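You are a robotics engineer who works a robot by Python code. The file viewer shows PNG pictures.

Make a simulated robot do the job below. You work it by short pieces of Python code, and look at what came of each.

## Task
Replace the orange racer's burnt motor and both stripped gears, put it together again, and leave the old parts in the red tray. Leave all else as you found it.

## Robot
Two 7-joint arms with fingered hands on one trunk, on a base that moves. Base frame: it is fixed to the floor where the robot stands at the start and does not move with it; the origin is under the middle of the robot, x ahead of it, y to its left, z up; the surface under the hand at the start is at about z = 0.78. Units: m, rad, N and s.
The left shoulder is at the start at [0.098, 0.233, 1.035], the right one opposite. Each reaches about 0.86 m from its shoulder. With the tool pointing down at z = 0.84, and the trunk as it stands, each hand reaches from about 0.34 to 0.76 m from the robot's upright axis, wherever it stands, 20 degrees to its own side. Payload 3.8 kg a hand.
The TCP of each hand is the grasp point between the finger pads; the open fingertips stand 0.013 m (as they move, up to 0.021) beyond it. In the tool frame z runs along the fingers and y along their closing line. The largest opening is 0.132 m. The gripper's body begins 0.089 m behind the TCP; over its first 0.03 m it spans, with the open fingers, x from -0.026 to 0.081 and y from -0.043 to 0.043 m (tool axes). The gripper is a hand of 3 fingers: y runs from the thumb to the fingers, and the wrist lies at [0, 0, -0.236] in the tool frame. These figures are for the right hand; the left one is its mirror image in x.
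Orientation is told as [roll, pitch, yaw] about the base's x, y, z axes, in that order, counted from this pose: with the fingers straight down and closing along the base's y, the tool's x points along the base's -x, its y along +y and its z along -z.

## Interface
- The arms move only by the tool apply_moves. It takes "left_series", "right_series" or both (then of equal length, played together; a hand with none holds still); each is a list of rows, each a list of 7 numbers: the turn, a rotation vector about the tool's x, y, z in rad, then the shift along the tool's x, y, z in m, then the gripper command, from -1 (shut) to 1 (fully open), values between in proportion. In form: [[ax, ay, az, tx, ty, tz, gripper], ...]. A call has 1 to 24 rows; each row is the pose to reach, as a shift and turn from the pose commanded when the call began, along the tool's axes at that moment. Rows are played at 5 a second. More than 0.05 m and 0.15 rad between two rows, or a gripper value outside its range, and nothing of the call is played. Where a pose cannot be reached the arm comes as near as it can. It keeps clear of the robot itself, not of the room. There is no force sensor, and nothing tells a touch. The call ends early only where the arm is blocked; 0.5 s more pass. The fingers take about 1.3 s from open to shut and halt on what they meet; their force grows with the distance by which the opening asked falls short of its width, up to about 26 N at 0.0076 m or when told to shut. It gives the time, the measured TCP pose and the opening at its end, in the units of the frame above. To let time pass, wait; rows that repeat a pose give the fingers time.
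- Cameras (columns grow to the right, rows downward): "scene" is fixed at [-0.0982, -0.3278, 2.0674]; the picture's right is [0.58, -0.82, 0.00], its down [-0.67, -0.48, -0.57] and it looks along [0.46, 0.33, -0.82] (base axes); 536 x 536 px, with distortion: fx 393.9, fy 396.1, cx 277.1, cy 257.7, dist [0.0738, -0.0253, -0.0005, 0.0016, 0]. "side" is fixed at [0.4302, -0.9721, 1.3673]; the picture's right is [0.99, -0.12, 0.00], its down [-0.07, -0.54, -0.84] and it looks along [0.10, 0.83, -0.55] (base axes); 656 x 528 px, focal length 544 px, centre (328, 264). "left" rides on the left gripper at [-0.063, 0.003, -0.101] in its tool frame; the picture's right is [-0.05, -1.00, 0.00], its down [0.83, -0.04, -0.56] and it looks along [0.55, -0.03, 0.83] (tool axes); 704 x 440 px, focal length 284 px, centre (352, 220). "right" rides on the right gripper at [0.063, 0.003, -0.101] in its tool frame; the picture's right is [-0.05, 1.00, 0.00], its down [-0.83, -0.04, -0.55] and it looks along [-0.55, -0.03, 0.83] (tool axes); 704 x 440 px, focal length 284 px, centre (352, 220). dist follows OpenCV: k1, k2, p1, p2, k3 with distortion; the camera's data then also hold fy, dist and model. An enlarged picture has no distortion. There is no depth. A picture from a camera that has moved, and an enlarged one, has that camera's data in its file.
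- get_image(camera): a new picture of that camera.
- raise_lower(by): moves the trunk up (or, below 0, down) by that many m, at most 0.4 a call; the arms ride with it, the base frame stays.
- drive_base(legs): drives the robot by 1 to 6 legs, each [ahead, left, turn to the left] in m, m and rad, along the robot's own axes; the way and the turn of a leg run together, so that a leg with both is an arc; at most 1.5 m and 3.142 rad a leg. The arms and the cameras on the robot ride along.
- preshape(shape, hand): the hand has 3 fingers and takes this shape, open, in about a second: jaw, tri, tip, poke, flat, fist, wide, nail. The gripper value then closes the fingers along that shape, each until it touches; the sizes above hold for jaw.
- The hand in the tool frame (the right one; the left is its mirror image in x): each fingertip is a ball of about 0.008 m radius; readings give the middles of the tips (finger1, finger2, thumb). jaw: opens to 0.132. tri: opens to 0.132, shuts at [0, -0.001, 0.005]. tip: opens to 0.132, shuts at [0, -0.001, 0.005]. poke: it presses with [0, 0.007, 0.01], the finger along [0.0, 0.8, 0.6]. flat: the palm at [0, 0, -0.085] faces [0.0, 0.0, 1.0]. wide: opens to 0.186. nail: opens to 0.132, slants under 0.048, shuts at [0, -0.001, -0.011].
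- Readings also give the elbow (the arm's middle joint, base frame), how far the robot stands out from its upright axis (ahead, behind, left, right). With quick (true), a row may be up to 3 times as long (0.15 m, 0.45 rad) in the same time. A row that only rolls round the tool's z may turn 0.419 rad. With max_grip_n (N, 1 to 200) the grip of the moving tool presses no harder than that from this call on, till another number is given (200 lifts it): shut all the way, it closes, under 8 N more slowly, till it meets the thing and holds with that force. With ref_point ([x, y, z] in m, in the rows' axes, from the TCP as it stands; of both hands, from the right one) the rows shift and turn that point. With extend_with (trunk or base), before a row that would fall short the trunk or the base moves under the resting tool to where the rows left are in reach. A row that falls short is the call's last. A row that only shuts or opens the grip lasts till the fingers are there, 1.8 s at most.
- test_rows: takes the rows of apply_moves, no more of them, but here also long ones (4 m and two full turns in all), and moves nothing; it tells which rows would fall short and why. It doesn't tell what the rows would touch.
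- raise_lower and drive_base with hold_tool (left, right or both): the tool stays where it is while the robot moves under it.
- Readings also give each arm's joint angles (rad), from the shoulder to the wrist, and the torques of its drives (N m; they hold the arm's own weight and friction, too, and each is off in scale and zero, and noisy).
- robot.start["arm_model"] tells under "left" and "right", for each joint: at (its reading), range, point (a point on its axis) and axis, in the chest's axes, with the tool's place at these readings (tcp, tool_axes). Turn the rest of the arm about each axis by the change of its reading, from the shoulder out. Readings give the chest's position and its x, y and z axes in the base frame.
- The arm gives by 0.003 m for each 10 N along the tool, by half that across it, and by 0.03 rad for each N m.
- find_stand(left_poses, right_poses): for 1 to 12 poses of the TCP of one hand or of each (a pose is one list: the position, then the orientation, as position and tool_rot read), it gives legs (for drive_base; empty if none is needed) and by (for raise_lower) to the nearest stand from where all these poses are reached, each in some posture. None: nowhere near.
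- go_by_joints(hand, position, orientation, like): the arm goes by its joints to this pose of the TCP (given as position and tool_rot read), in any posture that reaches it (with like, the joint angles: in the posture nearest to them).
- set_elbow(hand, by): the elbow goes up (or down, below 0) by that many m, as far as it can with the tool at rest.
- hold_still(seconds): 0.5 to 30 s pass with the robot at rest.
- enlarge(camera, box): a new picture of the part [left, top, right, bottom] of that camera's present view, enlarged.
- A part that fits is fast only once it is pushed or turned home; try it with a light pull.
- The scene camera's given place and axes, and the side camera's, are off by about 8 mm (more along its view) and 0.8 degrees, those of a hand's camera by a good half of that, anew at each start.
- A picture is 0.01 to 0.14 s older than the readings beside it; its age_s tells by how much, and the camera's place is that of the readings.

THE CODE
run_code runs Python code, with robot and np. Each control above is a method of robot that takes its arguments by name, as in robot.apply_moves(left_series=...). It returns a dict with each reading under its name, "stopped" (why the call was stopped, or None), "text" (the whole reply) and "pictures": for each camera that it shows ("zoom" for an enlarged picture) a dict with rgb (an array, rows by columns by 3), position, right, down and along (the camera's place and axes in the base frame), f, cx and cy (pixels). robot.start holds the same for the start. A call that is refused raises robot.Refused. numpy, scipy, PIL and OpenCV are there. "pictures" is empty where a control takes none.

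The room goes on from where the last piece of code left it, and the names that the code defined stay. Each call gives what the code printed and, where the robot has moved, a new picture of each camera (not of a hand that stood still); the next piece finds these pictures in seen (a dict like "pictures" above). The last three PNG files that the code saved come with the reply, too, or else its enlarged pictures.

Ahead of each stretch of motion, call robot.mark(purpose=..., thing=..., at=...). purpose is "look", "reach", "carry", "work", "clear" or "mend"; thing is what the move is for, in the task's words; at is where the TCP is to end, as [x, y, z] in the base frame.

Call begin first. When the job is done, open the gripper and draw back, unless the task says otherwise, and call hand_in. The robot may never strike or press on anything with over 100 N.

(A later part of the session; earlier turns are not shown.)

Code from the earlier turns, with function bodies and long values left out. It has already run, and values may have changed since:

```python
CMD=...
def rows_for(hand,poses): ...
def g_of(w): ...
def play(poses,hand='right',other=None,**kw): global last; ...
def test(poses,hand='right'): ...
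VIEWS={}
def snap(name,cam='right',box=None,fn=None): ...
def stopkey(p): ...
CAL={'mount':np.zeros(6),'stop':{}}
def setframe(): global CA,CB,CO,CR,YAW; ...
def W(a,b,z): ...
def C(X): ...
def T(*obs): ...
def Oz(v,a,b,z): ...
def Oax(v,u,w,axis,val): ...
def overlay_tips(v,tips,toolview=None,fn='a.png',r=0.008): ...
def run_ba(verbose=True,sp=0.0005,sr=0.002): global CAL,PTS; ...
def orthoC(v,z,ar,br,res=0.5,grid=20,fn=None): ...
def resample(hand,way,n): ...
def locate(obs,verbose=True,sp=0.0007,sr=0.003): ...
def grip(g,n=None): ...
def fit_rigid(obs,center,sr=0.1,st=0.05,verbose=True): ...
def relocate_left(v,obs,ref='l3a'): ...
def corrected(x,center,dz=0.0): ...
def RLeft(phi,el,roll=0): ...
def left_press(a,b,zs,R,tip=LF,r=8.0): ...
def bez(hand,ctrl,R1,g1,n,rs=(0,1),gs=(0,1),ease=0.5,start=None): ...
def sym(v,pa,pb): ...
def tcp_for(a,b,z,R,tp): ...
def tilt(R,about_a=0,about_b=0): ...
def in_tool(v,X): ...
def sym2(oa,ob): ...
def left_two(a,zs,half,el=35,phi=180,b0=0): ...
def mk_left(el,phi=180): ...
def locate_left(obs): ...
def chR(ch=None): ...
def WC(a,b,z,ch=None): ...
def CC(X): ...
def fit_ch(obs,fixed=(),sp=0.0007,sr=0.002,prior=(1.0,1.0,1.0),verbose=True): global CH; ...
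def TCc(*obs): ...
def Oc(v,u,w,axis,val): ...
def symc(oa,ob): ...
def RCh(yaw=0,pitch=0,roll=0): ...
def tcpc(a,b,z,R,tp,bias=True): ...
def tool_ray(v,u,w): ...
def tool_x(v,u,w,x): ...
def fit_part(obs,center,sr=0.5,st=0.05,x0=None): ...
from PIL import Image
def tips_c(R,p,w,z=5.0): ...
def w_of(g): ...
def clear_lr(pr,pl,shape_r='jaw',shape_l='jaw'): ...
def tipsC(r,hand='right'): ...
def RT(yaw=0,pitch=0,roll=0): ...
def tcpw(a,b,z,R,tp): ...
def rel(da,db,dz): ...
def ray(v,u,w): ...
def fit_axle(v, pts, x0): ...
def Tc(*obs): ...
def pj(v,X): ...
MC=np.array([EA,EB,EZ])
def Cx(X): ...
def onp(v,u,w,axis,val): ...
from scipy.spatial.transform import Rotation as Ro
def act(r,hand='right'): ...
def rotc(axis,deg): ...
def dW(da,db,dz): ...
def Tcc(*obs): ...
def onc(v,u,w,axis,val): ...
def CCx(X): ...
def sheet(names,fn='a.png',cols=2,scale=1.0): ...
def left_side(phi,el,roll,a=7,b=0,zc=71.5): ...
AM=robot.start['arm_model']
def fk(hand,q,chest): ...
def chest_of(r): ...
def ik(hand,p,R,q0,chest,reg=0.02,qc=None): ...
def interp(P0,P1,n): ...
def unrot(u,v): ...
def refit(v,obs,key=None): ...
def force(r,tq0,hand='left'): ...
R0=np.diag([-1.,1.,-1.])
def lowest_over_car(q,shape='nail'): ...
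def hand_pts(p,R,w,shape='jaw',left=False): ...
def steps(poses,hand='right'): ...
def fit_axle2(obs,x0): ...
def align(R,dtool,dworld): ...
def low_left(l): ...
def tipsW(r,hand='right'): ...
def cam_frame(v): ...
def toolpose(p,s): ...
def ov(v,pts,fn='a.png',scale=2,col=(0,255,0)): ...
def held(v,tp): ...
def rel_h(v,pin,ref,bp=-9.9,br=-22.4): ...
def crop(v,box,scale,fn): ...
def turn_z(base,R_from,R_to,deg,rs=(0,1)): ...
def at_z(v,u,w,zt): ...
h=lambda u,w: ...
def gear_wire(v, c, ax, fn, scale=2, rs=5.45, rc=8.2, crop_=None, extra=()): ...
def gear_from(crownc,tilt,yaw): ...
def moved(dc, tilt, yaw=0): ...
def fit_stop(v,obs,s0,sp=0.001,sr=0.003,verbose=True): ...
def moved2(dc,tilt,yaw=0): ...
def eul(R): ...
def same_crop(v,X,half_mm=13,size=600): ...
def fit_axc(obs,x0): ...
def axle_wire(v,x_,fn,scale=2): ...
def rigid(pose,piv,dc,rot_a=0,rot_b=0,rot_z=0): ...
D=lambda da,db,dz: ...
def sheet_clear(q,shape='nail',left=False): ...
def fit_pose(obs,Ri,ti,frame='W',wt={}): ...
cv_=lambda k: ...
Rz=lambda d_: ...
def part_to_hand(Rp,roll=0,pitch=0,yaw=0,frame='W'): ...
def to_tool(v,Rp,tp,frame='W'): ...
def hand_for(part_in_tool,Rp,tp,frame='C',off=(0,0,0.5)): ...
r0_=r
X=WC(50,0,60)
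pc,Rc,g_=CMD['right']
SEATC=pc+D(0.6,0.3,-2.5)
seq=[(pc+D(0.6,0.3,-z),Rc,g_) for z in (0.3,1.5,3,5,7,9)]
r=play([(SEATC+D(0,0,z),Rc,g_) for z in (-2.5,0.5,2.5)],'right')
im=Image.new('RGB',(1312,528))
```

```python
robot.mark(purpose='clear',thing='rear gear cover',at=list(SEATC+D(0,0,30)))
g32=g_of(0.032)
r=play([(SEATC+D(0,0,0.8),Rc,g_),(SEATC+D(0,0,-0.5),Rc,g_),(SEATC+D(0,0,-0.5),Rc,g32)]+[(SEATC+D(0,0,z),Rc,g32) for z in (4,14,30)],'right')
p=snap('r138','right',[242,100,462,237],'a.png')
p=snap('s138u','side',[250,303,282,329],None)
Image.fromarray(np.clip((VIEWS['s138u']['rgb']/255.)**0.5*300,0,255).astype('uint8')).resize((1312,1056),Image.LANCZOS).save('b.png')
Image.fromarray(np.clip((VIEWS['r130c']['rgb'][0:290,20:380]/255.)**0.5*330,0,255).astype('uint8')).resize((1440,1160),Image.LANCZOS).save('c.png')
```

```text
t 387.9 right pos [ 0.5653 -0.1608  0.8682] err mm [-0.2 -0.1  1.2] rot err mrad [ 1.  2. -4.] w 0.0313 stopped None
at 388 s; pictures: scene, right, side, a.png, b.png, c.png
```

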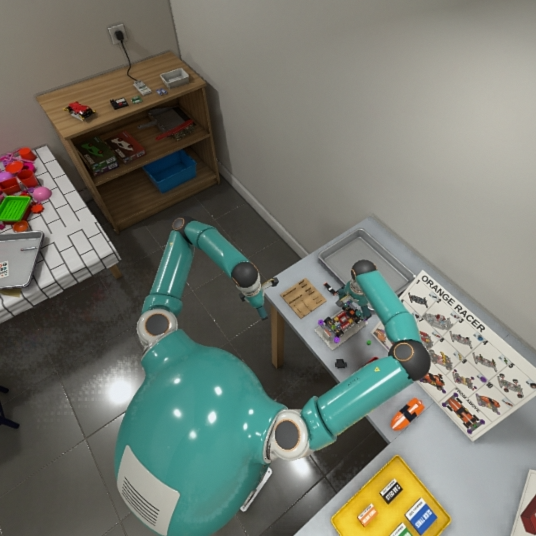

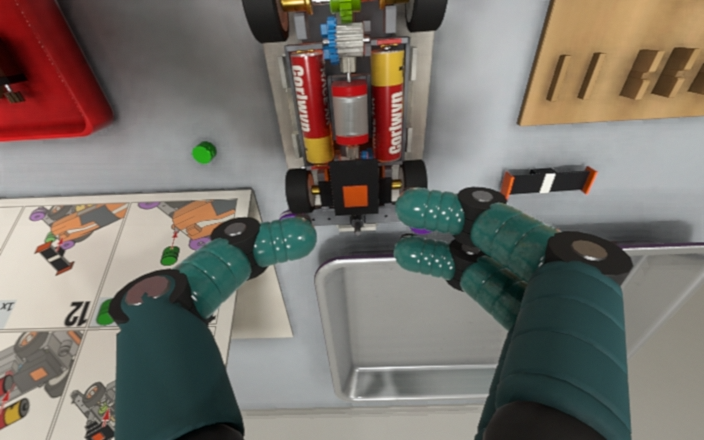

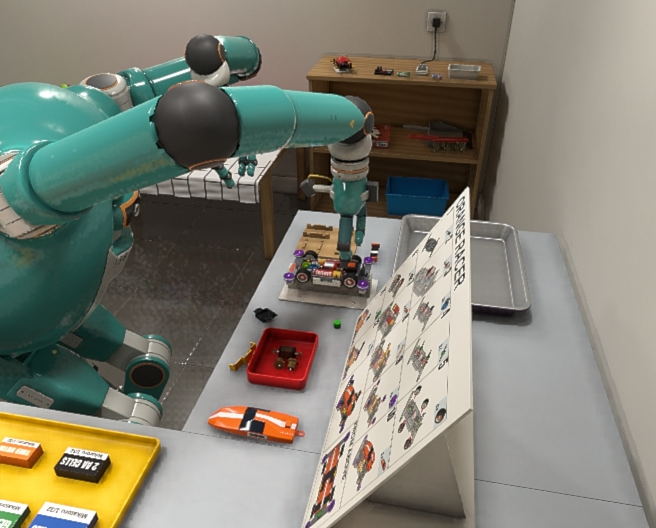

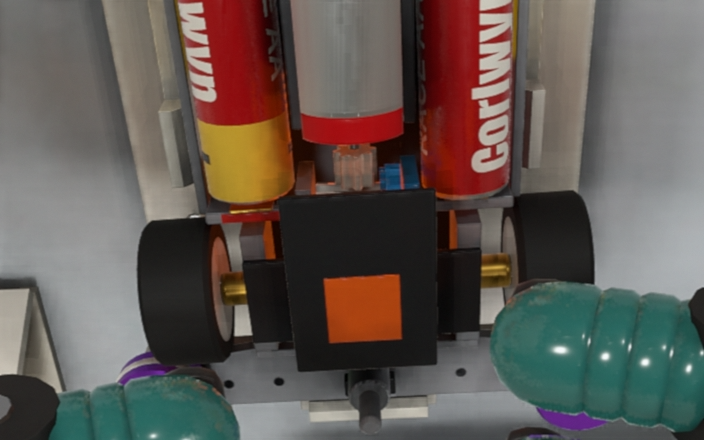

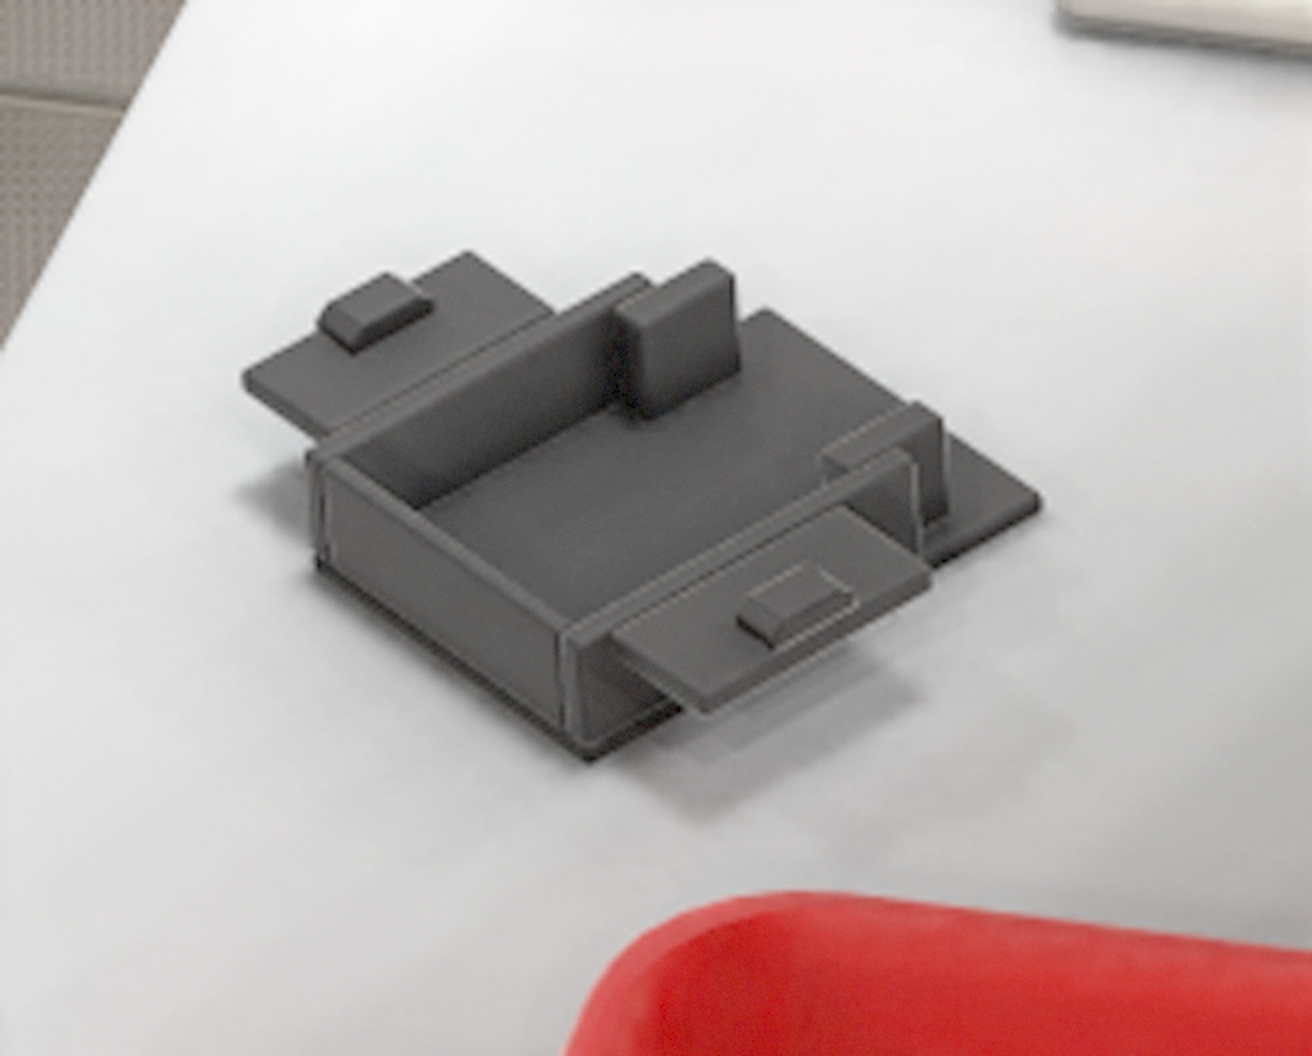

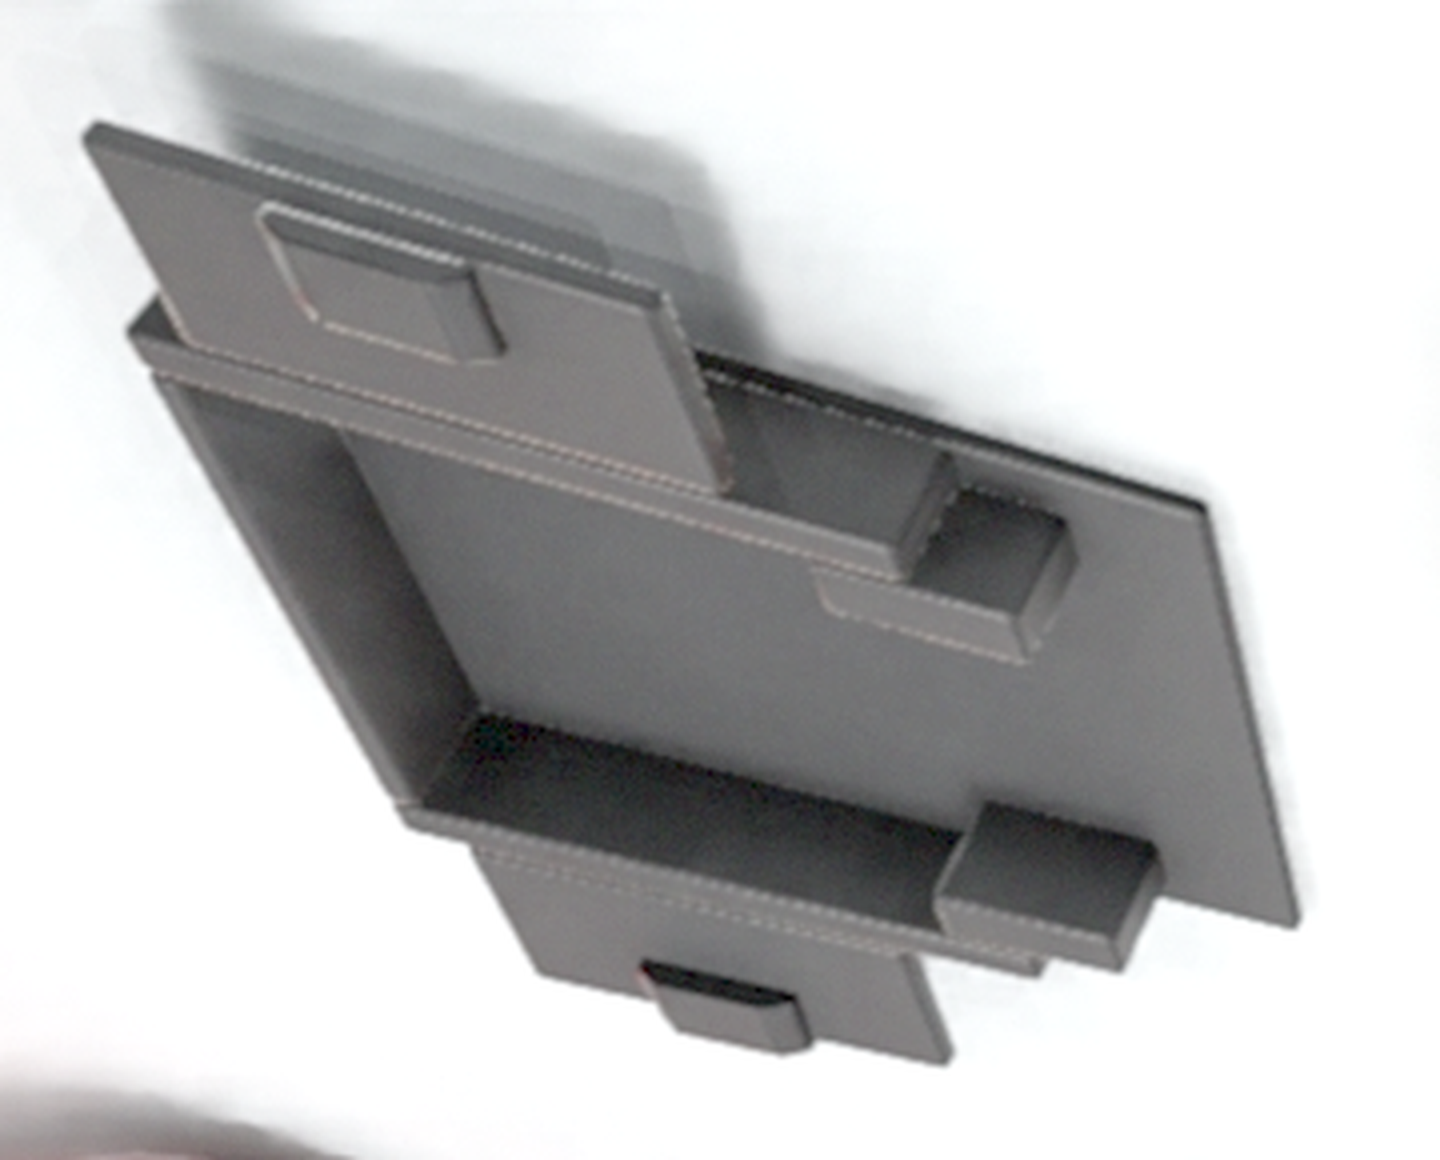

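```python
h4=lambda x,y:(20+x/4-0.5,y/4-0.5)
CAL['stop'][stopkey(VIEWS['r130c'])]=np.r_[0,0,0,dW(0.7,0.3,4.8)]
F_={'wAo':((85,143),(243,375)),'wAi':((655,312),(468,251)),'wBo':((540,975),(703,698)),'wBi':((948,1065),(930,568)),'walAo':((128,332),(308,455)),'walBo':((408,825),(580,643)),'walAi':((893,548),(640,272)),'walBi':((1040,975),(912,455)),
'lugA_io':((1015,618),(712,258)),'lugA_ii':((1028,660),(735,275)),'lugA_oi':((828,607),(640,327)),'lugB_ii':((1113,935),(917,400)),'lugB_io':((1122,970),(942,417)),'lugB_oi':((940,900),(820,457)),'plA':((1205,518),(765,308)),'plB':((1298,927),(1043,497))}
az=np.radians(55.6); ex=-np.array([np.cos(az),np.sin(az),0]); ez=np.array([0,0,-1.]); ey=np.cross(ez,ex); RUP=np.c_[ex,ey,ez]; TUP=np.array([-93.45,-96.25,0.2])
PU={}
for k,(a,b) in F_.items():
    X_,res=Tc(('r130c',*h4(*a)),('s138u',*h(*b))); PU[k]=X_; print(k,X_,res,np.round(RUP.T@(X_-TUP),1))
```

```text
wAo [-117.1  -97.5    9.1] [0.29, 0.29] [14.4 18.8 -8.9]
wAi [-108.2  -84.3    9.1] [0.4, 0.4] [-1.5 18.9 -8.9]
wBo [ -84.5 -119.9    9.3] [0.32, 0.32] [ 14.5 -20.7  -9.1]
wBi [ -75.7 -106.8    9.2] [0.33, 0.33] [ -1.3 -20.6  -9. ]
walAo [-111.6 -103.6    9.1] [0.19, 0.19] [16.3 10.8 -8.9]
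walBo [ -92.3 -116.7    9.3] [0.21, 0.21] [ 16.2 -12.5  -9.1]
walAi [-98.5 -84.4   9.1] [0.27, 0.27] [-6.9 10.9 -8.9]
walBi [-79.3 -97.6   9.3] [0.3, 0.3] [ -6.9 -12.4  -9.1]
lugA_io [-94.9 -82.5   9.1] [0.32, 0.32] [-10.5   9.   -8.9]
lugA_ii [-93.2 -83.7   9.1] [0.36, 0.36] [-10.5   6.9  -8.9]
lugA_oi [-97.  -89.3   9.2] [0.31, 0.31] [-3.7  6.9 -9. ]
lugB_ii [-80.4 -92.5   9.1] [0.34, 0.34] [-10.5  -8.6  -8.9]
lugB_io [-78.7 -93.8   9.2] [0.34, 0.34] [-10.4 -10.8  -9. ]
lugB_oi [-84.  -98.4   9.1] [0.51, 0.51] [-3.6 -9.  -8.9]
plA [-93.6 -77.3   2.1] [0.48, 0.48] [-15.6  10.8  -1.9]
plB [-74.2 -90.7   2. ] [0.32, 0.32] [-15.5 -12.7  -1.8]
at 388 s; pictures: none, as the robot has not moved
```

```python
TUP=np.array([-93.45,-96.25,0.2])+RUP@np.array([0,-0.5,0])
def roller_clear(q,shape='tip',left=True,c=(-66,-40)):
    Pn,rn=hand_pts(q[0],q[1],w_of(q[2]),shape,left)
    dh=np.maximum(np.hypot(Pn[:,0]-c[0],Pn[:,1]-c[1])-10,0); dv=np.maximum(np.maximum(Pn[:,2]-53,40-Pn[:,2]),0)
    return round(float((np.hypot(dh,dv)-rn).min()),1)
cpt=TUP+RUP@np.array([2.7,0,0])
for dy in (0,5,8):
  for ro in (1.5,3):
    RL_=RT(0,0,0); RL_=MC.T@Rz(-34.4+dy)@Ro.from_euler('x',ro,degrees=True).as_matrix()@R0
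    pL=tcpw(cpt[0],cpt[1],10.6,RL_,(0,0,4.5))
    print(dy,ro,[roller_clear((pL,RL_,g_of(w))) for w in (0.034,0.026)], roller_clear((pL+dW(0,0,0),RL_,g_of(0.028)),'nail'))
print(np.round(last['left_joint angles'],2),np.round(last['right_joint angles'],2), np.round(last['left_fingertips'],4))
for hd in('left','right'): print([ (np.round(j['range'],2)) for j in robot.start['arm_model'][hd]['joints']] if 'joints' in robot.start['arm_model'][hd] else robot.start['arm_model'][hd])
```

```text
0 1.5 [-1.6, -0.1] -6.2
0 3 [0.1, 1.5] -4.4
5 1.5 [0.3, 1.8] -4.5
5 3 [1.8, 3.3] -2.8
8 1.5 [1.9, 3.3] -2.7
8 3 [3.3, 4.7] -1.2
[ 2.08  1.02 -0.93  2.34 -1.36  1.76 -0.32] [ 2.52  1.08 -1.94  1.61  2.01 -1.28 -0.36] [[-0.0119  0.0286  0.005 ]
 [ 0.0123  0.0283  0.005 ]
 [-0.0003 -0.0301  0.0045]]
{'at': [2.29005, 0.80215, -1.05121, 1.36834, -1.37183, 1.97013, -0.41731], 'range': [[-1.15192, 2.96706], [-0.40143, 2.56563], [-2.56563, 2.56563], [0.03491, 2.51327], [-2.86234, 2.86234], [-2.00713, 2.00713], [-3.00197, 3.00197]], 'point': [[0.02, 0.1739, 0.0], [0.0353, 0.2329, 0.0323], [0.0991, 0.2609, 0.0994], [0.2476, 0.299, 0.2677], [0.2782, 0.2327, 0.3356], [0.3025, 0.0623, 0.4421], [0.3308, 0.0623, 0.3949]], 'axis': [[0.0, -0.9553, -0.2955], [-0.6588, -0.2223, 0.7187], [-0.6594, -0.2892, -0.6939], [0.7516, -0.2693, -0.6021], [-0.1201, 0.8417, -0.5264], [0.7843, 0.4055, 0.4695], [-0.514, 0.0011, 0.8578]], 'slides': [False, False, False, False, False, False, False], 'tcp': [0.424, 0.062, 0.2394], 'tool_axes': [[-0.8578, -0.0002, -0.514], [0.0004, 1.0, -0.0011], [0.514, -0.0011, -0.8578]]}
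{'at': [1.62979, 1.58668, -0.31224, 2.26648, 2.15758, -2.0101, -0.2913], 'range': [[-1.15192, 2.96706], [-0.40143, 2.56563], [-2.56563, 2.56563], [0.03491, 2.51327], [-2.86234, 2.86234], [-2.00713, 2.00713], [-3.00197, 3.00197]], 'point': [[0.02, -0.1739, 0.0], [0.0404, -0.2365, 0.0206], [0.0674, -0.3248, 0.0496], [0.1376, -0.5197, 0.1438], [0.1489, -0.4509, 0.215], [0.1496, -0.2754, 0.3158], [0.1779, -0.2754, 0.2686]], 'axis': [[0.0, -0.9553, 0.2955], [0.0589, -0.295, -0.9537], [0.2798, -0.9122, 0.2994], [-0.93, -0.1801, 0.3204], [0.0036, 0.8672, 0.4979], [0.821, -0.2869, 0.4937], [0.5152, -0.0004, -0.8571]], 'slides': [False, False, False, False, False, False, False], 'tcp': [0.2714, -0.2755, 0.1132], 'tool_axes': [[-0.8571, -0.0004, -0.5152], [-0.0001, 1.0, -0.0005], [0.5152, -0.0004, -0.8571]]}
at 388 s; pictures: none, as the robot has not moved
```

```python
lugm=TUP+RUP@np.array([-10.5,0,0])
def left_pick(w,dy,ro,gap=2.2,z=2.3):
    RL_=MC.T@Rz(-34.4+dy)@Ro.from_euler('x',ro,degrees=True).as_matrix()@R0
    yv=MC@RL_[:,1]; yv[2]=0; yv/=np.linalg.norm(yv)
    c=lugm+yv*(gap+8.9*np.sin(np.radians(abs(dy)))-(w+7.5)/2)
    return (W(c[0],c[1],z),RL_,g_of(w/1000))
for w in (40,46):
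  for dy in (0,5,8):
    print(w,dy,[roller_clear(left_pick(w,dy,ro),'nail') for ro in (1.5,3)], np.round(C(left_pick(w,dy,2)[0]),1))
qL=left_pick(46,7,2.5)
def Rcols(x,y,z): return MC.T@np.c_[x,y,z]
for name,RLh,RRh in [('v1',Rcols([-1,0,0],[0,0,-1],[0,-1,0]),Rcols([0,0,1],[1,0,0],[0,1,0])),('v2',Rcols([0,0,-1],[1,0,0],[0,-1,0]),Rcols([-1,0,0],[0,0,1],[0,1,0]))]:
    print(name,np.linalg.det(RLh),np.linalg.det(RRh))
    for yawh in (0,17):
        Q=rotc('z',yawh); HO=W(-70,-105,135)
        test([(qL[0]+dW(0,0,60),qL[1],qL[2]),qL,(qL[0]+dW(0,0,60),qL[1],qL[2]),(HO,Q@RLh,qL[2])],'left')
        test([(HO+dW(0,-90,0),Q@RRh,0.0),(HO,Q@RRh,0.0)],'right')
```

```text
40 0 [-7.5, -6.0] [ -99.3 -105.6    2.3]
40 5 [-6.2, -4.8] [ -97.3 -106.     2.3]
40 8 [-5.0, -3.8] [ -96.1 -106.1    2.3]
46 0 [-6.0, -4.5] [-101.  -108.1    2.3]
46 5 [-4.8, -3.5] [ -98.8 -108.6    2.3]
46 8 [-3.8, -2.5] [ -97.5 -108.7    2.3]
v1 0.9999999999999999 0.9999999999999999
every row is in reach
left fingertips at the last pose, as now bent (base frame): [[0.443, -0.239, 0.888], [0.42, -0.232, 0.888], [0.432, -0.234, 0.946]]
every row is in reach
right fingertips at the last pose, as now bent (base frame): [[0.452, -0.247, 0.928], [0.452, -0.246, 0.904], [0.405, -0.234, 0.916]]
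every row is in reach
left fingertips at the last pose, as now bent (base frame): [[0.445, -0.235, 0.888], [0.421, -0.235, 0.888], [0.433, -0.234, 0.946]]
every row is in reach
right fingertips at the last pose, as now bent (base frame): [[0.456, -0.241, 0.928], [0.456, -0.24, 0.904], [0.407, -0.241, 0.916]]
v2 0.9999999999999999 0.9999999999999999
every row is in reach
left fingertips at the last pose, as now bent (base frame): [[0.458, -0.243, 0.928], [0.458, -0.243, 0.904], [0.403, -0.225, 0.916]]
every row is in reach
right fingertips at the last pose, as now bent (base frame): [[0.417, -0.237, 0.94], [0.441, -0.243, 0.94], [0.429, -0.241, 0.891]]
every row is in reach
left fingertips at the last pose, as now bent (base frame): [[0.461, -0.236, 0.928], [0.461, -0.236, 0.904], [0.403, -0.234, 0.916]]
every row is in reach
right fingertips at the last pose, as now bent (base frame): [[0.42, -0.241, 0.94], [0.444, -0.24, 0.94], [0.432, -0.242, 0.891]]
at 388 s; pictures: scene, side
```

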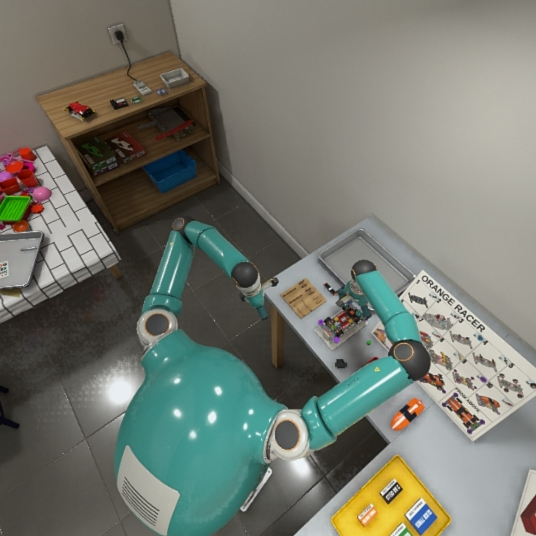

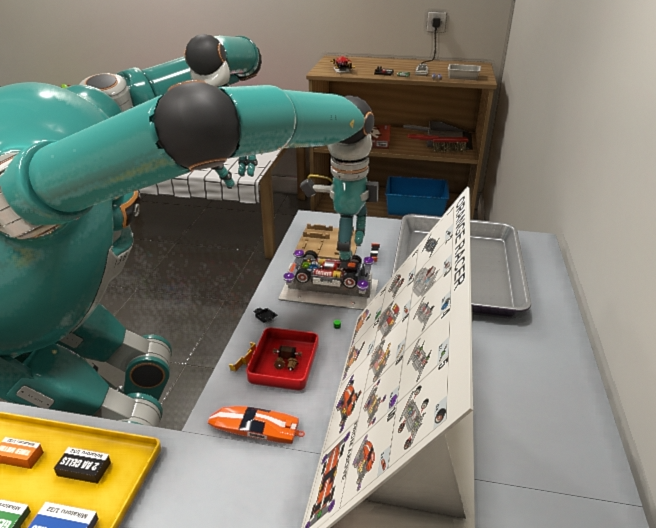

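```python
def left_pick(w,dy,ro,gap=2.0,z=15.3):
    RL_=MC.T@Rz(-34.4+dy)@Ro.from_euler('x',ro,degrees=True).as_matrix()@R0
    yv=MC@RL_[:,1]; yv[2]=0; yv/=np.linalg.norm(yv)
    c=lugm+yv*(gap+8.9*np.sin(np.radians(abs(dy)))+7.2-(8.3+w/2))
    return (W(c[0],c[1],z),RL_,g_of(w/1000))
for w in (56,64,72):
  for dy in (0,5,8):
    print(w,dy,[roller_clear(left_pick(w,dy,ro),'tip') for ro in (0,1.5)], np.round(C(left_pick(w,dy,0)[0]),1))
for k in ['r126','r116']:
    pass
# real finger joints of the right hand in a jaw-like pose, from the side picture s126 / readings
print(np.round(last['left_fingertips'],4), last['left_grip_width'])
p=snap('l138','left',None,'a.png')
```

```text
56 0 [5.6, 7.1] [-102.4 -110.2   15.3]
56 5 [6.3, 7.7] [-100.  -110.8   15.3]
56 8 [6.9, 8.2] [ -98.6 -111.    15.3]
64 0 [7.8, 9.2] [-104.7 -113.5   15.3]
64 5 [8.4, 9.8] [-102.  -114.3   15.3]
64 8 [9.0, 10.3] [-100.4 -114.6   15.3]
72 0 [10.1, 11.5] [-106.9 -116.8   15.3]
72 5 [10.6, 12.0] [-104.  -117.8   15.3]
72 8 [11.1, 12.4] [-102.2 -118.2   15.3]
[[-0.0119  0.0286  0.005 ]
 [ 0.0123  0.0283  0.005 ]
 [-0.0003 -0.0301  0.0045]] 0.0409
at 388 s; pictures: a.png
```

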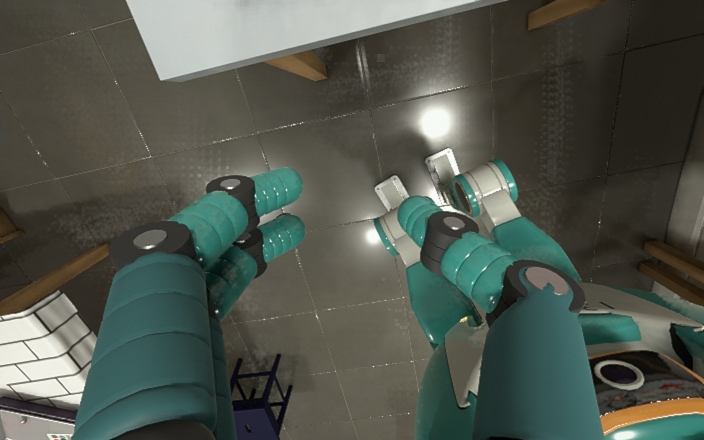

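```python
qL=left_pick(54,2,1.0,z=14.5); print(roller_clear(qL,'tip'))
QH=rotc('z',10); HO=W(-80,-108,115)
RLH=QH@Rcols([0,0,-1],[1,0,0],[0,-1,0]); RRH=QH@Rcols([-1,0,0],[0,0,1],[0,1,0])
waitR=HO-RRH[:,2]*0.110
pc,Rc,g_=CMD['right']
sR=bez('right',[pc+dW(-10,-30,50),waitR+dW(30,60,30),waitR],RRH,g_of(0.027),15,rs=(0.05,1),ease=0.6)
pl,Rl,gl=CMD['left']; hovL=qL[0]+dW(-2,-3,24)
sL=bez('left',[pl+dW(30,-130,10),hovL+dW(-25,10,110),hovL],qL[1],qL[2],17,rs=(0,0.8),gs=(0,0.6),ease=0.7)
sR=sR+[sR[-1]]*7; sL=[(pl,Rl,gl)]*5+sL
print(steps(sR,'right'),steps(sL,'left'))
print([float(clear_lr(a,b,'nail','tip')[0]) for a,b in zip(sR,sL)])
print([lowest_over_car(q) for q in sR]); print([roller_clear(q,'tip') for q in sL]); print([sheet_clear(q) for q in sR])
print(robot.test_rows(right_series=rows_for('right',sR),left_series=rows_for('left',sL))['text'])
```

```text
6.0
(np.float64(0.021848976505513037), np.float64(0.11057848091081934)) (np.float64(0.028235846926593748), np.float64(0.025504107149706655))
[187.7, 199.9, 215.7, 226.3, 235.0, 238.3, 240.3, 239.2, 234.1, 227.1, 218.4, 207.9, 195.5, 181.3, 165.1, 137.5, 111.5, 88.4, 71.3, 60.2, 53.7, 51.2]
[95.1, 100.6, 106.0, 126.9, 134.5, 149.2, None, None, None, None, None, None, None, None, None, None, None, None, None, None, None, None]
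[241.0, 241.0, 241.0, 241.0, 241.0, 234.2, 224.0, 210.9, 195.9, 179.5, 162.7, 146.5, 125.6, 103.4, 82.6, 64.1, 48.3, 36.1, 29.4, 25.5, 19.4, 16.5]
[75.2, 76.0, 79.3, 84.9, 91.1, 97.3, 103.5, 109.3, 113.7, 116.3, 118.1, 119.0, 113.4, 100.7, 87.0, 87.0, 87.0, 87.0, 87.0, 87.0, 87.0, 87.0]
right hand would fall short: row 12, 13, 14, 15, 16, 17, 18, 19, 20, 21, 22 (row 12: joint 3, 5 at its end (1 is at the shoulder); short by 0.004 m and 0.035 rad; another posture of the arm reaches the last pose; with extend_with the robot looks for a place from which the rows are in reach)
left fingertips at the last pose, as now bent (base frame): [[0.428, -0.219, 0.815], [0.413, -0.201, 0.814], [0.376, -0.247, 0.815]]
right fingertips at the last pose, as now bent (base frame): [[0.394, -0.348, 0.92], [0.418, -0.35, 0.92], [0.406, -0.351, 0.871]]
at 388 s; pictures: scene, side
```

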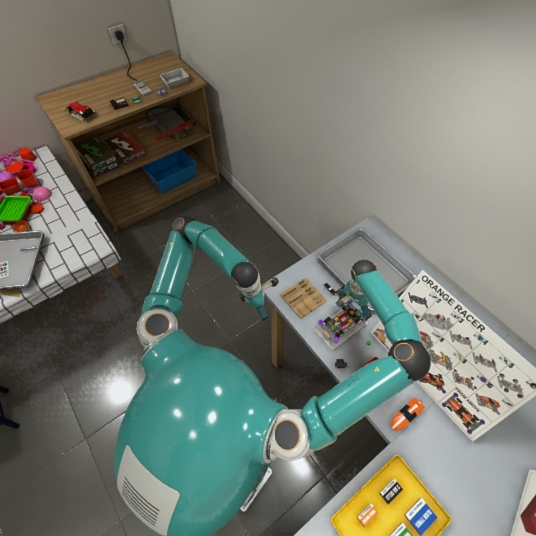

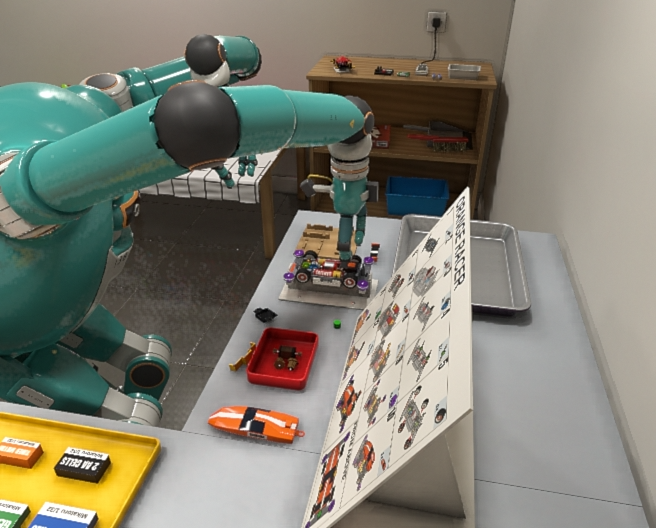

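```python
def ho_frames(phi,yawh,tilt=0):
    Q=rotc('z',yawh)@rotc('a',tilt)@rotc('b',phi)
    return Q@Rcols([0,0,-1],[1,0,0],[0,-1,0]),Q@Rcols([-1,0,0],[0,0,1],[0,1,0])
def short(t): return 'ok' if 'every row' in t else t.split('\n')[0][:130]
for phi in (0,30,60,90):
  for yawh in (-10,10,30):
    RLH,RRH=ho_frames(phi,yawh); waitR=HO-RRH[:,2]*0.110
    sR=bez('right',[pc+dW(-10,-30,50),waitR+dW(30,60,30),waitR],RRH,g_of(0.027),15,rs=(0.05,1),ease=0.6)
    sR+=bez('right',[HO],None,None,4,start=sR[-1])
    tR=robot.test_rows(right_series=rows_for('right',sR))['text']
    sL=bez('left',[pl+dW(30,-130,10),hovL+dW(-25,10,110),hovL,qL[0]],qL[1],qL[2],8)
    sL+=bez('left',[qL[0]+dW(0,0,70),HO],RLH,None,14,rs=(0.15,1),start=sL[-1])
    tL=robot.test_rows(left_series=rows_for('left',sL))['text']
    print(phi,yawh,'R:',short(tR),'| L:',short(tL))
```

```text
0 -10 R: right hand would fall short: row 14, 15, 16, 17, 18, 19 (row 14: joint 2, 5 at its end (1 is at the shoulder); short by 0.006 m an | L: ok
0 10 R: right hand would fall short: row 12, 13, 14, 15, 16, 17, 18, 19 (row 12: joint 3, 5 at its end (1 is at the shoulder); short by 0. | L: ok
0 30 R: ok | L: ok
30 -10 R: right hand would fall short: row 14, 15, 16, 17, 18, 19 (row 14: joint 2, 5 at its end (1 is at the shoulder); short by 0.004 m an | L: ok
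30 10 R: right hand would fall short: row 11, 12, 13, 14, 15, 16, 17, 18, 19 (row 11: joint 5 at its end (1 is at the shoulder); short by 0 | L: ok
30 30 R: ok | L: ok
60 -10 R: right hand would fall short: row 15, 16, 17, 18, 19 (row 15: joint 2, 5 at its end (1 is at the shoulder); short by 0.012 m and 0. | L: left hand would fall short: row 15, 16, 17, 18, 19, 20, 21, 22 (row 15: the arm would meet the other arm; short by 0.004 m and 0.0
60 10 R: ok | L: ok
60 30 R: ok | L: ok
90 -10 R: right hand would fall short: row 15, 16, 17, 18, 19 (row 15: joint 2, 5 at its end (1 is at the shoulder); short by 0.011 m and 0. | L: left hand would fall short: row 14, 15, 16, 17, 18, 19, 20, 21, 22 (row 14: the arm would meet the other arm; short by 0.003 m and
90 10 R: ok | L: ok
90 30 R: ok | L: ok
at 388 s; pictures: scene, side
```

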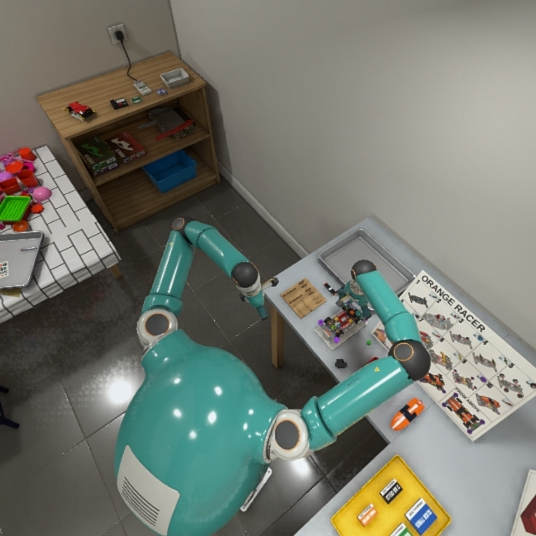

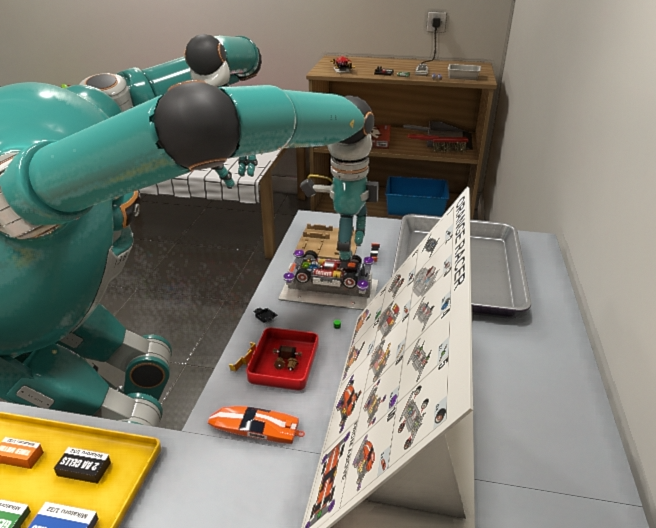

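```python
def low_all(q,shape,left):
    Pn,rn=hand_pts(q[0],q[1],w_of(q[2]),shape,left); on=(Pn[:,0]>-136-rn)
    car=(np.abs(Pn[:,0])<78+rn)&(np.abs(Pn[:,1])<50+rn)
    floor=np.where(car,67,np.where(on,25,-500))
    return round(float((Pn[:,2]-rn-floor).min()),1)
res=[]
for (ha,hb,hz) in [(-80,-108,150),(-70,-30,160),(-70,70,150)]:
  for tilt in (0,-15):
    for phi in (0,90):
      for yawh in (0,17,30):
        HO=W(ha,hb,hz+(40 if tilt else 0)); RLH,RRH=ho_frames(phi,yawh,tilt); waitR=HO-RRH[:,2]*(0.110 if hb<-100 else 0.06)
        sR=bez('right',[pc+dW(-10,-30,50),waitR+dW(30,30,30),waitR],RRH,g_of(0.027),12,rs=(0.05,1),ease=0.6)
        sR+=bez('right',[HO],None,None,3,start=sR[-1])
        tR=robot.test_rows(right_series=rows_for('right',sR))['text']
        qq=(HO,RLH,qL[2])
        print((ha,hb),tilt,phi,yawh,'R:',short(tR)[28:75] or 'ok','| zR',np.round(MC@RRH[:,2],2),'sheet',min(sheet_clear(q) for q in sR),'lowL',low_all(qq,'tip',True))
```

```text
(-80, -108) 0 0 0 R:  row 13, 14, 15 (row 13: joint 1, 2, 3, 5 at it | zR [0. 1. 0.] sheet 75.8 lowL 41.0
(-80, -108) 0 0 17 R:  row 9, 10, 11, 12, 13, 14, 15 (row 9: joint 5  | zR [-0.29  0.96  0.  ] sheet 68.7 lowL 55.0
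(-80, -108) 0 0 30 R: ok | zR [-0.5   0.87  0.  ] sheet 6.4 lowL 58.1
(-80, -108) 0 90 0 R: ok | zR [ 0.  1. -0.] sheet 77.1 lowL 17.4
(-80, -108) 0 90 17 R: ok | zR [-0.29  0.96 -0.  ] sheet 63.1 lowL 17.4
(-80, -108) 0 90 30 R: ok | zR [-0.5   0.87 -0.  ] sheet 6.4 lowL 59.4
(-80, -108) -15 0 0 R: ok | zR [ 0.    0.97 -0.26] sheet 76.5 lowL 33.1
(-80, -108) -15 0 17 R:  row 12, 13, 14, 15 (row 12: joint 1, 5 at its  | zR [-0.28  0.92 -0.26] sheet 75.6 lowL 60.1
(-80, -108) -15 0 30 R: ok | zR [-0.48  0.84 -0.26] sheet 75.0 lowL 75.1
(-80, -108) -15 90 0 R: ok | zR [ 0.    0.97 -0.26] sheet 78.0 lowL 33.1
(-80, -108) -15 90 17 R: ok | zR [-0.28  0.92 -0.26] sheet 77.3 lowL 48.3
(-80, -108) -15 90 30 R: ok | zR [-0.48  0.84 -0.26] sheet 75.3 lowL 73.1
(-70, -30) 0 0 0 R:  row 11, 12, 13, 14, 15 (row 11: joint 1, 3, 5  | zR [0. 1. 0.] sheet 74.7 lowL 67.8
(-70, -30) 0 0 17 R: ok | zR [-0.29  0.96  0.  ] sheet 74.0 lowL 65.0
(-70, -30) 0 0 30 R: ok | zR [-0.5   0.87  0.  ] sheet 24.4 lowL 68.1
(-70, -30) 0 90 0 R: ok | zR [ 0.  1. -0.] sheet 75.9 lowL 27.4
(-70, -30) 0 90 17 R: ok | zR [-0.29  0.96 -0.  ] sheet 73.0 lowL 27.4
(-70, -30) 0 90 30 R: ok | zR [-0.5   0.87 -0.  ] sheet 24.4 lowL 27.4
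(-70, -30) -15 0 0 R:  row 14, 15 (row 14: joint 1, 5 at its end (1 i | zR [ 0.    0.97 -0.26] sheet 75.5 lowL 72.2
(-70, -30) -15 0 17 R: ok | zR [-0.28  0.92 -0.26] sheet 74.8 lowL 72.2
(-70, -30) -15 0 30 R: ok | zR [-0.48  0.84 -0.26] sheet 74.3 lowL 78.6
(-70, -30) -15 90 0 R:  row 14, 15 (row 14: joint 1, 5 at its end (1 i | zR [ 0.    0.97 -0.26] sheet 77.0 lowL 56.2
(-70, -30) -15 90 17 R: ok | zR [-0.28  0.92 -0.26] sheet 76.5 lowL 56.2
(-70, -30) -15 90 30 R: ok | zR [-0.48  0.84 -0.26] sheet 76.2 lowL 56.2
(-70, 70) 0 0 0 R: ok | zR [0. 1. 0.] sheet 74.5 lowL 83.0
(-70, 70) 0 0 17 R: ok | zR [-0.29  0.96  0.  ] sheet 72.7 lowL 83.0
(-70, 70) 0 0 30 R: ok | zR [-0.5   0.87  0.  ] sheet 19.4 lowL 83.0
(-70, 70) 0 90 0 R: ok | zR [ 0.  1. -0.] sheet 75.7 lowL 59.4
(-70, 70) 0 90 17 R: ok | zR [-0.29  0.96 -0.  ] sheet 68.3 lowL 59.4
(-70, 70) 0 90 30 R: ok | zR [-0.5   0.87 -0.  ] sheet 19.4 lowL 59.4
(-70, 70) -15 0 0 R: ok | zR [ 0.    0.97 -0.26] sheet 75.4 lowL 62.2
(-70, 70) -15 0 17 R: ok | zR [-0.28  0.92 -0.26] sheet 74.7 lowL 62.2
(-70, 70) -15 0 30 R: ok | zR [-0.48  0.84 -0.26] sheet 74.3 lowL 68.6
(-70, 70) -15 90 0 R: ok | zR [ 0.    0.97 -0.26] sheet 76.9 lowL 62.2
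(-70, 70) -15 90 17 R: ok | zR [-0.28  0.92 -0.26] sheet 76.4 lowL 62.2
(-70, 70) -15 90 30 R: ok | zR [-0.48  0.84 -0.26] sheet 76.1 lowL 68.6
at 388 s; pictures: scene, side
```

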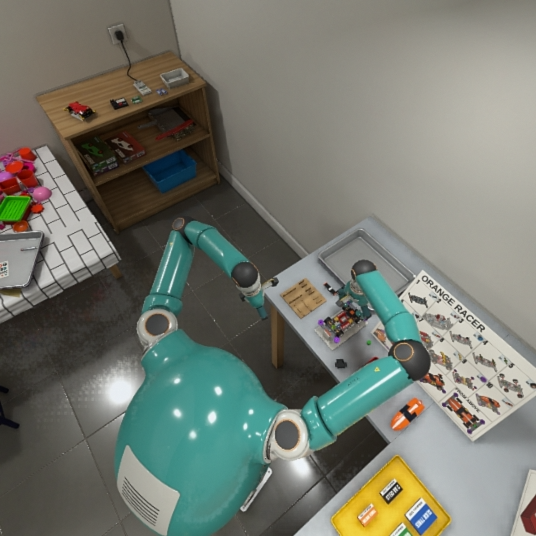

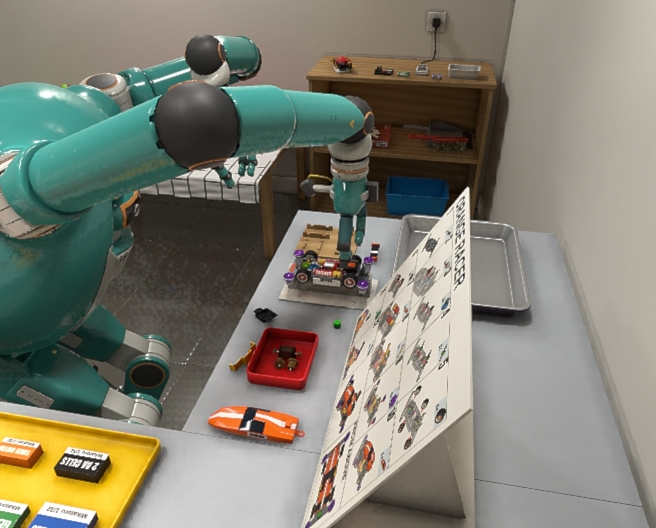

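```python
t_=robot.test_rows(right_series=rows_for('right',sR)); print({k:v for k,v in t_.items() if k!='pictures'})
print(np.round(C(np.array(last['right_elbow']))),np.round(C(np.array(last['left_elbow']))), last['trunk travel left (down, up)'])
```

```text
{'stopped': None, 'text': 'every row is in reach\nright fingertips at the last pose, as now bent (base frame): [[0.51, -0.065, 0.985], [0.511, -0.07, 0.962], [0.463, -0.079, 0.974]]', 'every row is in reach': '', 'right fingertips at the last pose, as now bent (base frame)': [[0.51, -0.065, 0.985], [0.511, -0.07, 0.962], [0.463, -0.079, 0.974]]}
[-100. -261.  394.] [-300.  460.  302.] [-0.325, 0.157]
at 388 s; pictures: scene, side
```

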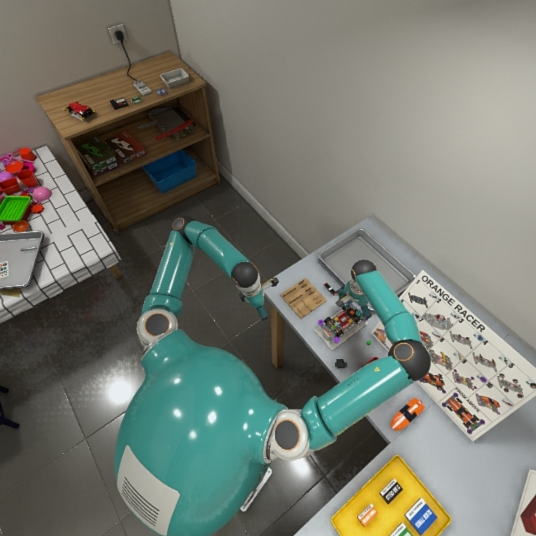

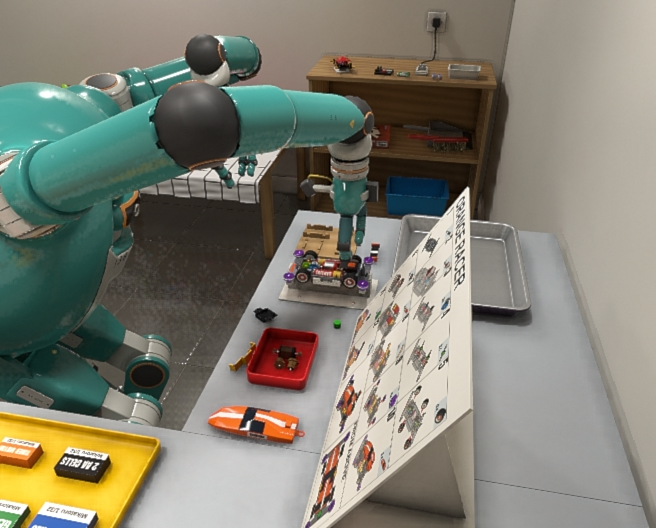

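```python
chs=chest_of(last)
def track(hand,seq,q0=None):
    q=np.array(last[hand+'_joint angles']) if q0 is None else q0; lo,hi=np.array(AM[hand]['range']).T; mm=9; emax=0
    for p_,R_,_ in seq:
        q,e1,e2=ik(hand,p_,R_,q,chs); mm=min(mm,np.minimum(q-lo,hi-q).min()); emax=max(emax,e1)
    _,_,pts=fk(hand,q,chs)
    return q,round(float(mm),2),round(float(emax),1),np.round(C(pts[3])),np.round(C(pts[5]))
for (ha,hb,hz) in [(-80,-108,130),(-75,-90,170)]:
  for tilt in ((0,) if hz<150 else (-15,-22)):
    for phi in (0,90):
      for yawh in (0,15,30):
        HO=W(ha,hb,hz); RLH,RRH=ho_frames(phi,yawh,tilt); waitR=HO-RRH[:,2]*0.11
        sR=bez('right',[pc+dW(-10,-30,50),waitR+dW(30,30,30),waitR],RRH,g_of(0.027),8,rs=(0.05,1),ease=0.6)
        sR+=bez('right',[HO],None,None,2,start=sR[-1])
        sL=bez('left',[pl+dW(30,-130,10),hovL+dW(-25,10,110),hovL,qL[0]],qL[1],qL[2],4)
        sL+=bez('left',[qL[0]+dW(0,0,70),HO],RLH,None,7,rs=(0.15,1),start=sL[-1])
        a=track('right',sR); b=track('left',sL)
        print(hz,tilt,phi,yawh,'R',np.round(a[0],1),a[1],a[2],a[3],'| L',np.round(b[0],1),b[1],b[2],b[3],b[4])
```

```text
130 0 0 0 R [ 2.8  2.4 -2.6  2.2  2.9 -0.8 -1.6] 0.0 22.9 [-348. -525.  221.] | L [ 1.3  0.3 -0.6  1.6 -1.2  0.9 -2.6] 0.25 0.0 [-297.  308.   29.] [-80. 128. 130.]
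130 0 0 15 R [ 2.9  2.3 -2.6  2.1  2.9 -1.  -1.6] 0.0 34.8 [-318. -522.  242.] | L [ 1.4  0.5 -0.9  1.8 -1.5  0.4 -2.2] 0.25 0.1 [-301.  359.   48.] [-141.  120.  130.]
130 0 0 30 R [ 0.7  1.   0.1  1.7  2.6 -1.6 -1.3] 0.1 0.1 [-226. -437.   67.] | L [ 1.3  0.4 -0.9  2.  -2.6  0.4 -1.2] 0.22 0.0 [-315.  353.   29.] [-198.   97.  130.]
130 0 90 0 R [ 2.8  2.4 -2.6  2.2  2.9 -0.8 -0.1] 0.0 22.9 [-348. -525.  221.] | L [ 1.4  0.3 -0.6  1.6 -1.2  0.9 -1. ] 0.25 0.0 [-297.  309.   30.] [-80. 128. 130.]
130 0 90 15 R [ 0.5  1.   0.3  1.9  2.5 -1.3  0.3] 0.1 0.1 [-279. -466.   60.] | L [ 1.3  0.4 -0.8  1.8 -1.6  0.5 -0.6] 0.25 0.0 [-315.  338.   21.] [-141.  120.  130.]
130 0 90 30 R [ 0.7  1.   0.1  1.7  2.6 -1.6  0.3] 0.13 0.0 [-226. -438.   68.] | L [ 1.1  0.3 -0.7  2.  -2.4  0.6 -0. ] 0.25 0.0 [-349.  308.  -19.] [-198.   97.  130.]
170 -15 0 0 R [ 2.8  2.2 -2.4  2.2  2.9 -0.7 -1.5] 0.0 0.2 [-296. -516.  276.] | L [ 1.2  0.2 -0.5  1.5 -1.1  1.  -2.8] 0.25 0.0 [-318.  274.   -0.] [-75. 138. 109.]
170 -15 0 15 R [ 3.   2.1 -2.6  2.1  2.9 -1.  -1.5] 0.0 11.8 [-269. -505.  291.] | L [ 1.6  0.6 -1.2  1.8 -2.4 -0.3 -1.1] 0.25 0.0 [-274.  395.  122.] [-134.  130.  109.]
170 -15 0 30 R [ 0.8  1.3 -0.   1.8  2.6 -1.5 -1.2] 0.09 0.1 [-194. -455.  146.] | L [ 1.2  0.4 -0.9  2.  -2.6  0.2 -1.3] 0.2 0.0 [-336.  347.    6.] [-189.  108.  109.]
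170 -15 90 0 R [ 2.8  2.2 -2.4  2.2  2.9 -0.7  0.1] 0.0 0.2 [-296. -516.  276.] | L [ 1.3  0.2 -0.5  1.5 -1.1  0.9 -1.2] 0.25 0.0 [-315.  282.    4.] [-75. 138. 109.]
170 -15 90 15 R [ 3.   2.1 -2.6  2.1  2.9 -1.   0. ] 0.0 11.8 [-269. -505.  291.] | L [ 1.1  0.2 -0.6  1.8 -1.3  0.6 -1. ] 0.25 0.0 [-346.  299.  -18.] [-134.  130.  109.]
170 -15 90 30 R [ 0.8  1.3 -0.   1.8  2.6 -1.5  0.4] 0.13 0.0 [-194. -455.  147.] | L [ 1.1  0.3 -0.7  2.  -2.1  0.3 -0.4] 0.25 0.0 [-365.  306.  -30.] [-189.  108.  109.]
170 -22 0 0 R [ 2.8  2.2 -2.3  2.2  2.7 -0.7 -1.3] 0.16 0.0 [-291. -514.  287.] | L [ 1.2 -0.  -0.3  1.5 -1.2  1.1 -2.8] 0.18 0.0 [-340.  222.  -20.] [-75. 129.  82.]
170 -22 0 15 R [ 3.   2.  -2.5  2.   2.9 -1.  -1.5] 0.0 3.9 [-252. -494.  314.] | L [ 1.5  0.6 -1.2  1.7 -2.5 -0.4 -1.1] 0.25 0.0 [-284.  379.   86.] [-132.  122.   82.]
170 -22 0 30 R [ 0.9  1.4 -0.1  1.8  2.6 -1.4 -1.2] 0.03 0.1 [-191. -463.  188.] | L [ 1.2  0.4 -0.9  1.9 -2.6 -0.  -1.3] 0.19 0.0 [-345.  336.   -6.] [-184.  100.   82.]
170 -22 90 0 R [ 2.8  2.2 -2.3  2.2  2.7 -0.7  0.3] 0.16 0.0 [-291. -514.  287.] | L [ 1.2  0.1 -0.5  1.5 -1.   1.  -1.3] 0.25 0.0 [-328.  260.  -10.] [-75. 129.  81.]
170 -22 90 15 R [ 3.   2.  -2.5  2.   2.9 -1.   0. ] 0.0 3.9 [-252. -494.  314.] | L [ 1.1  0.1 -0.5  1.7 -1.2  0.7 -1.2] 0.25 0.0 [-366.  264.  -38.] [-132.  122.   82.]
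170 -22 90 30 R [ 0.9  1.4 -0.1  1.8  2.6 -1.4  0.3] 0.09 0.1 [-190. -463.  186.] | L [ 1.   0.2 -0.7  1.9 -1.6  0.2 -0.9] 0.25 0.0 [-379.  291.  -42.] [-185.  100.   82.]
at 388 s; pictures: none, as the robot has not moved
```

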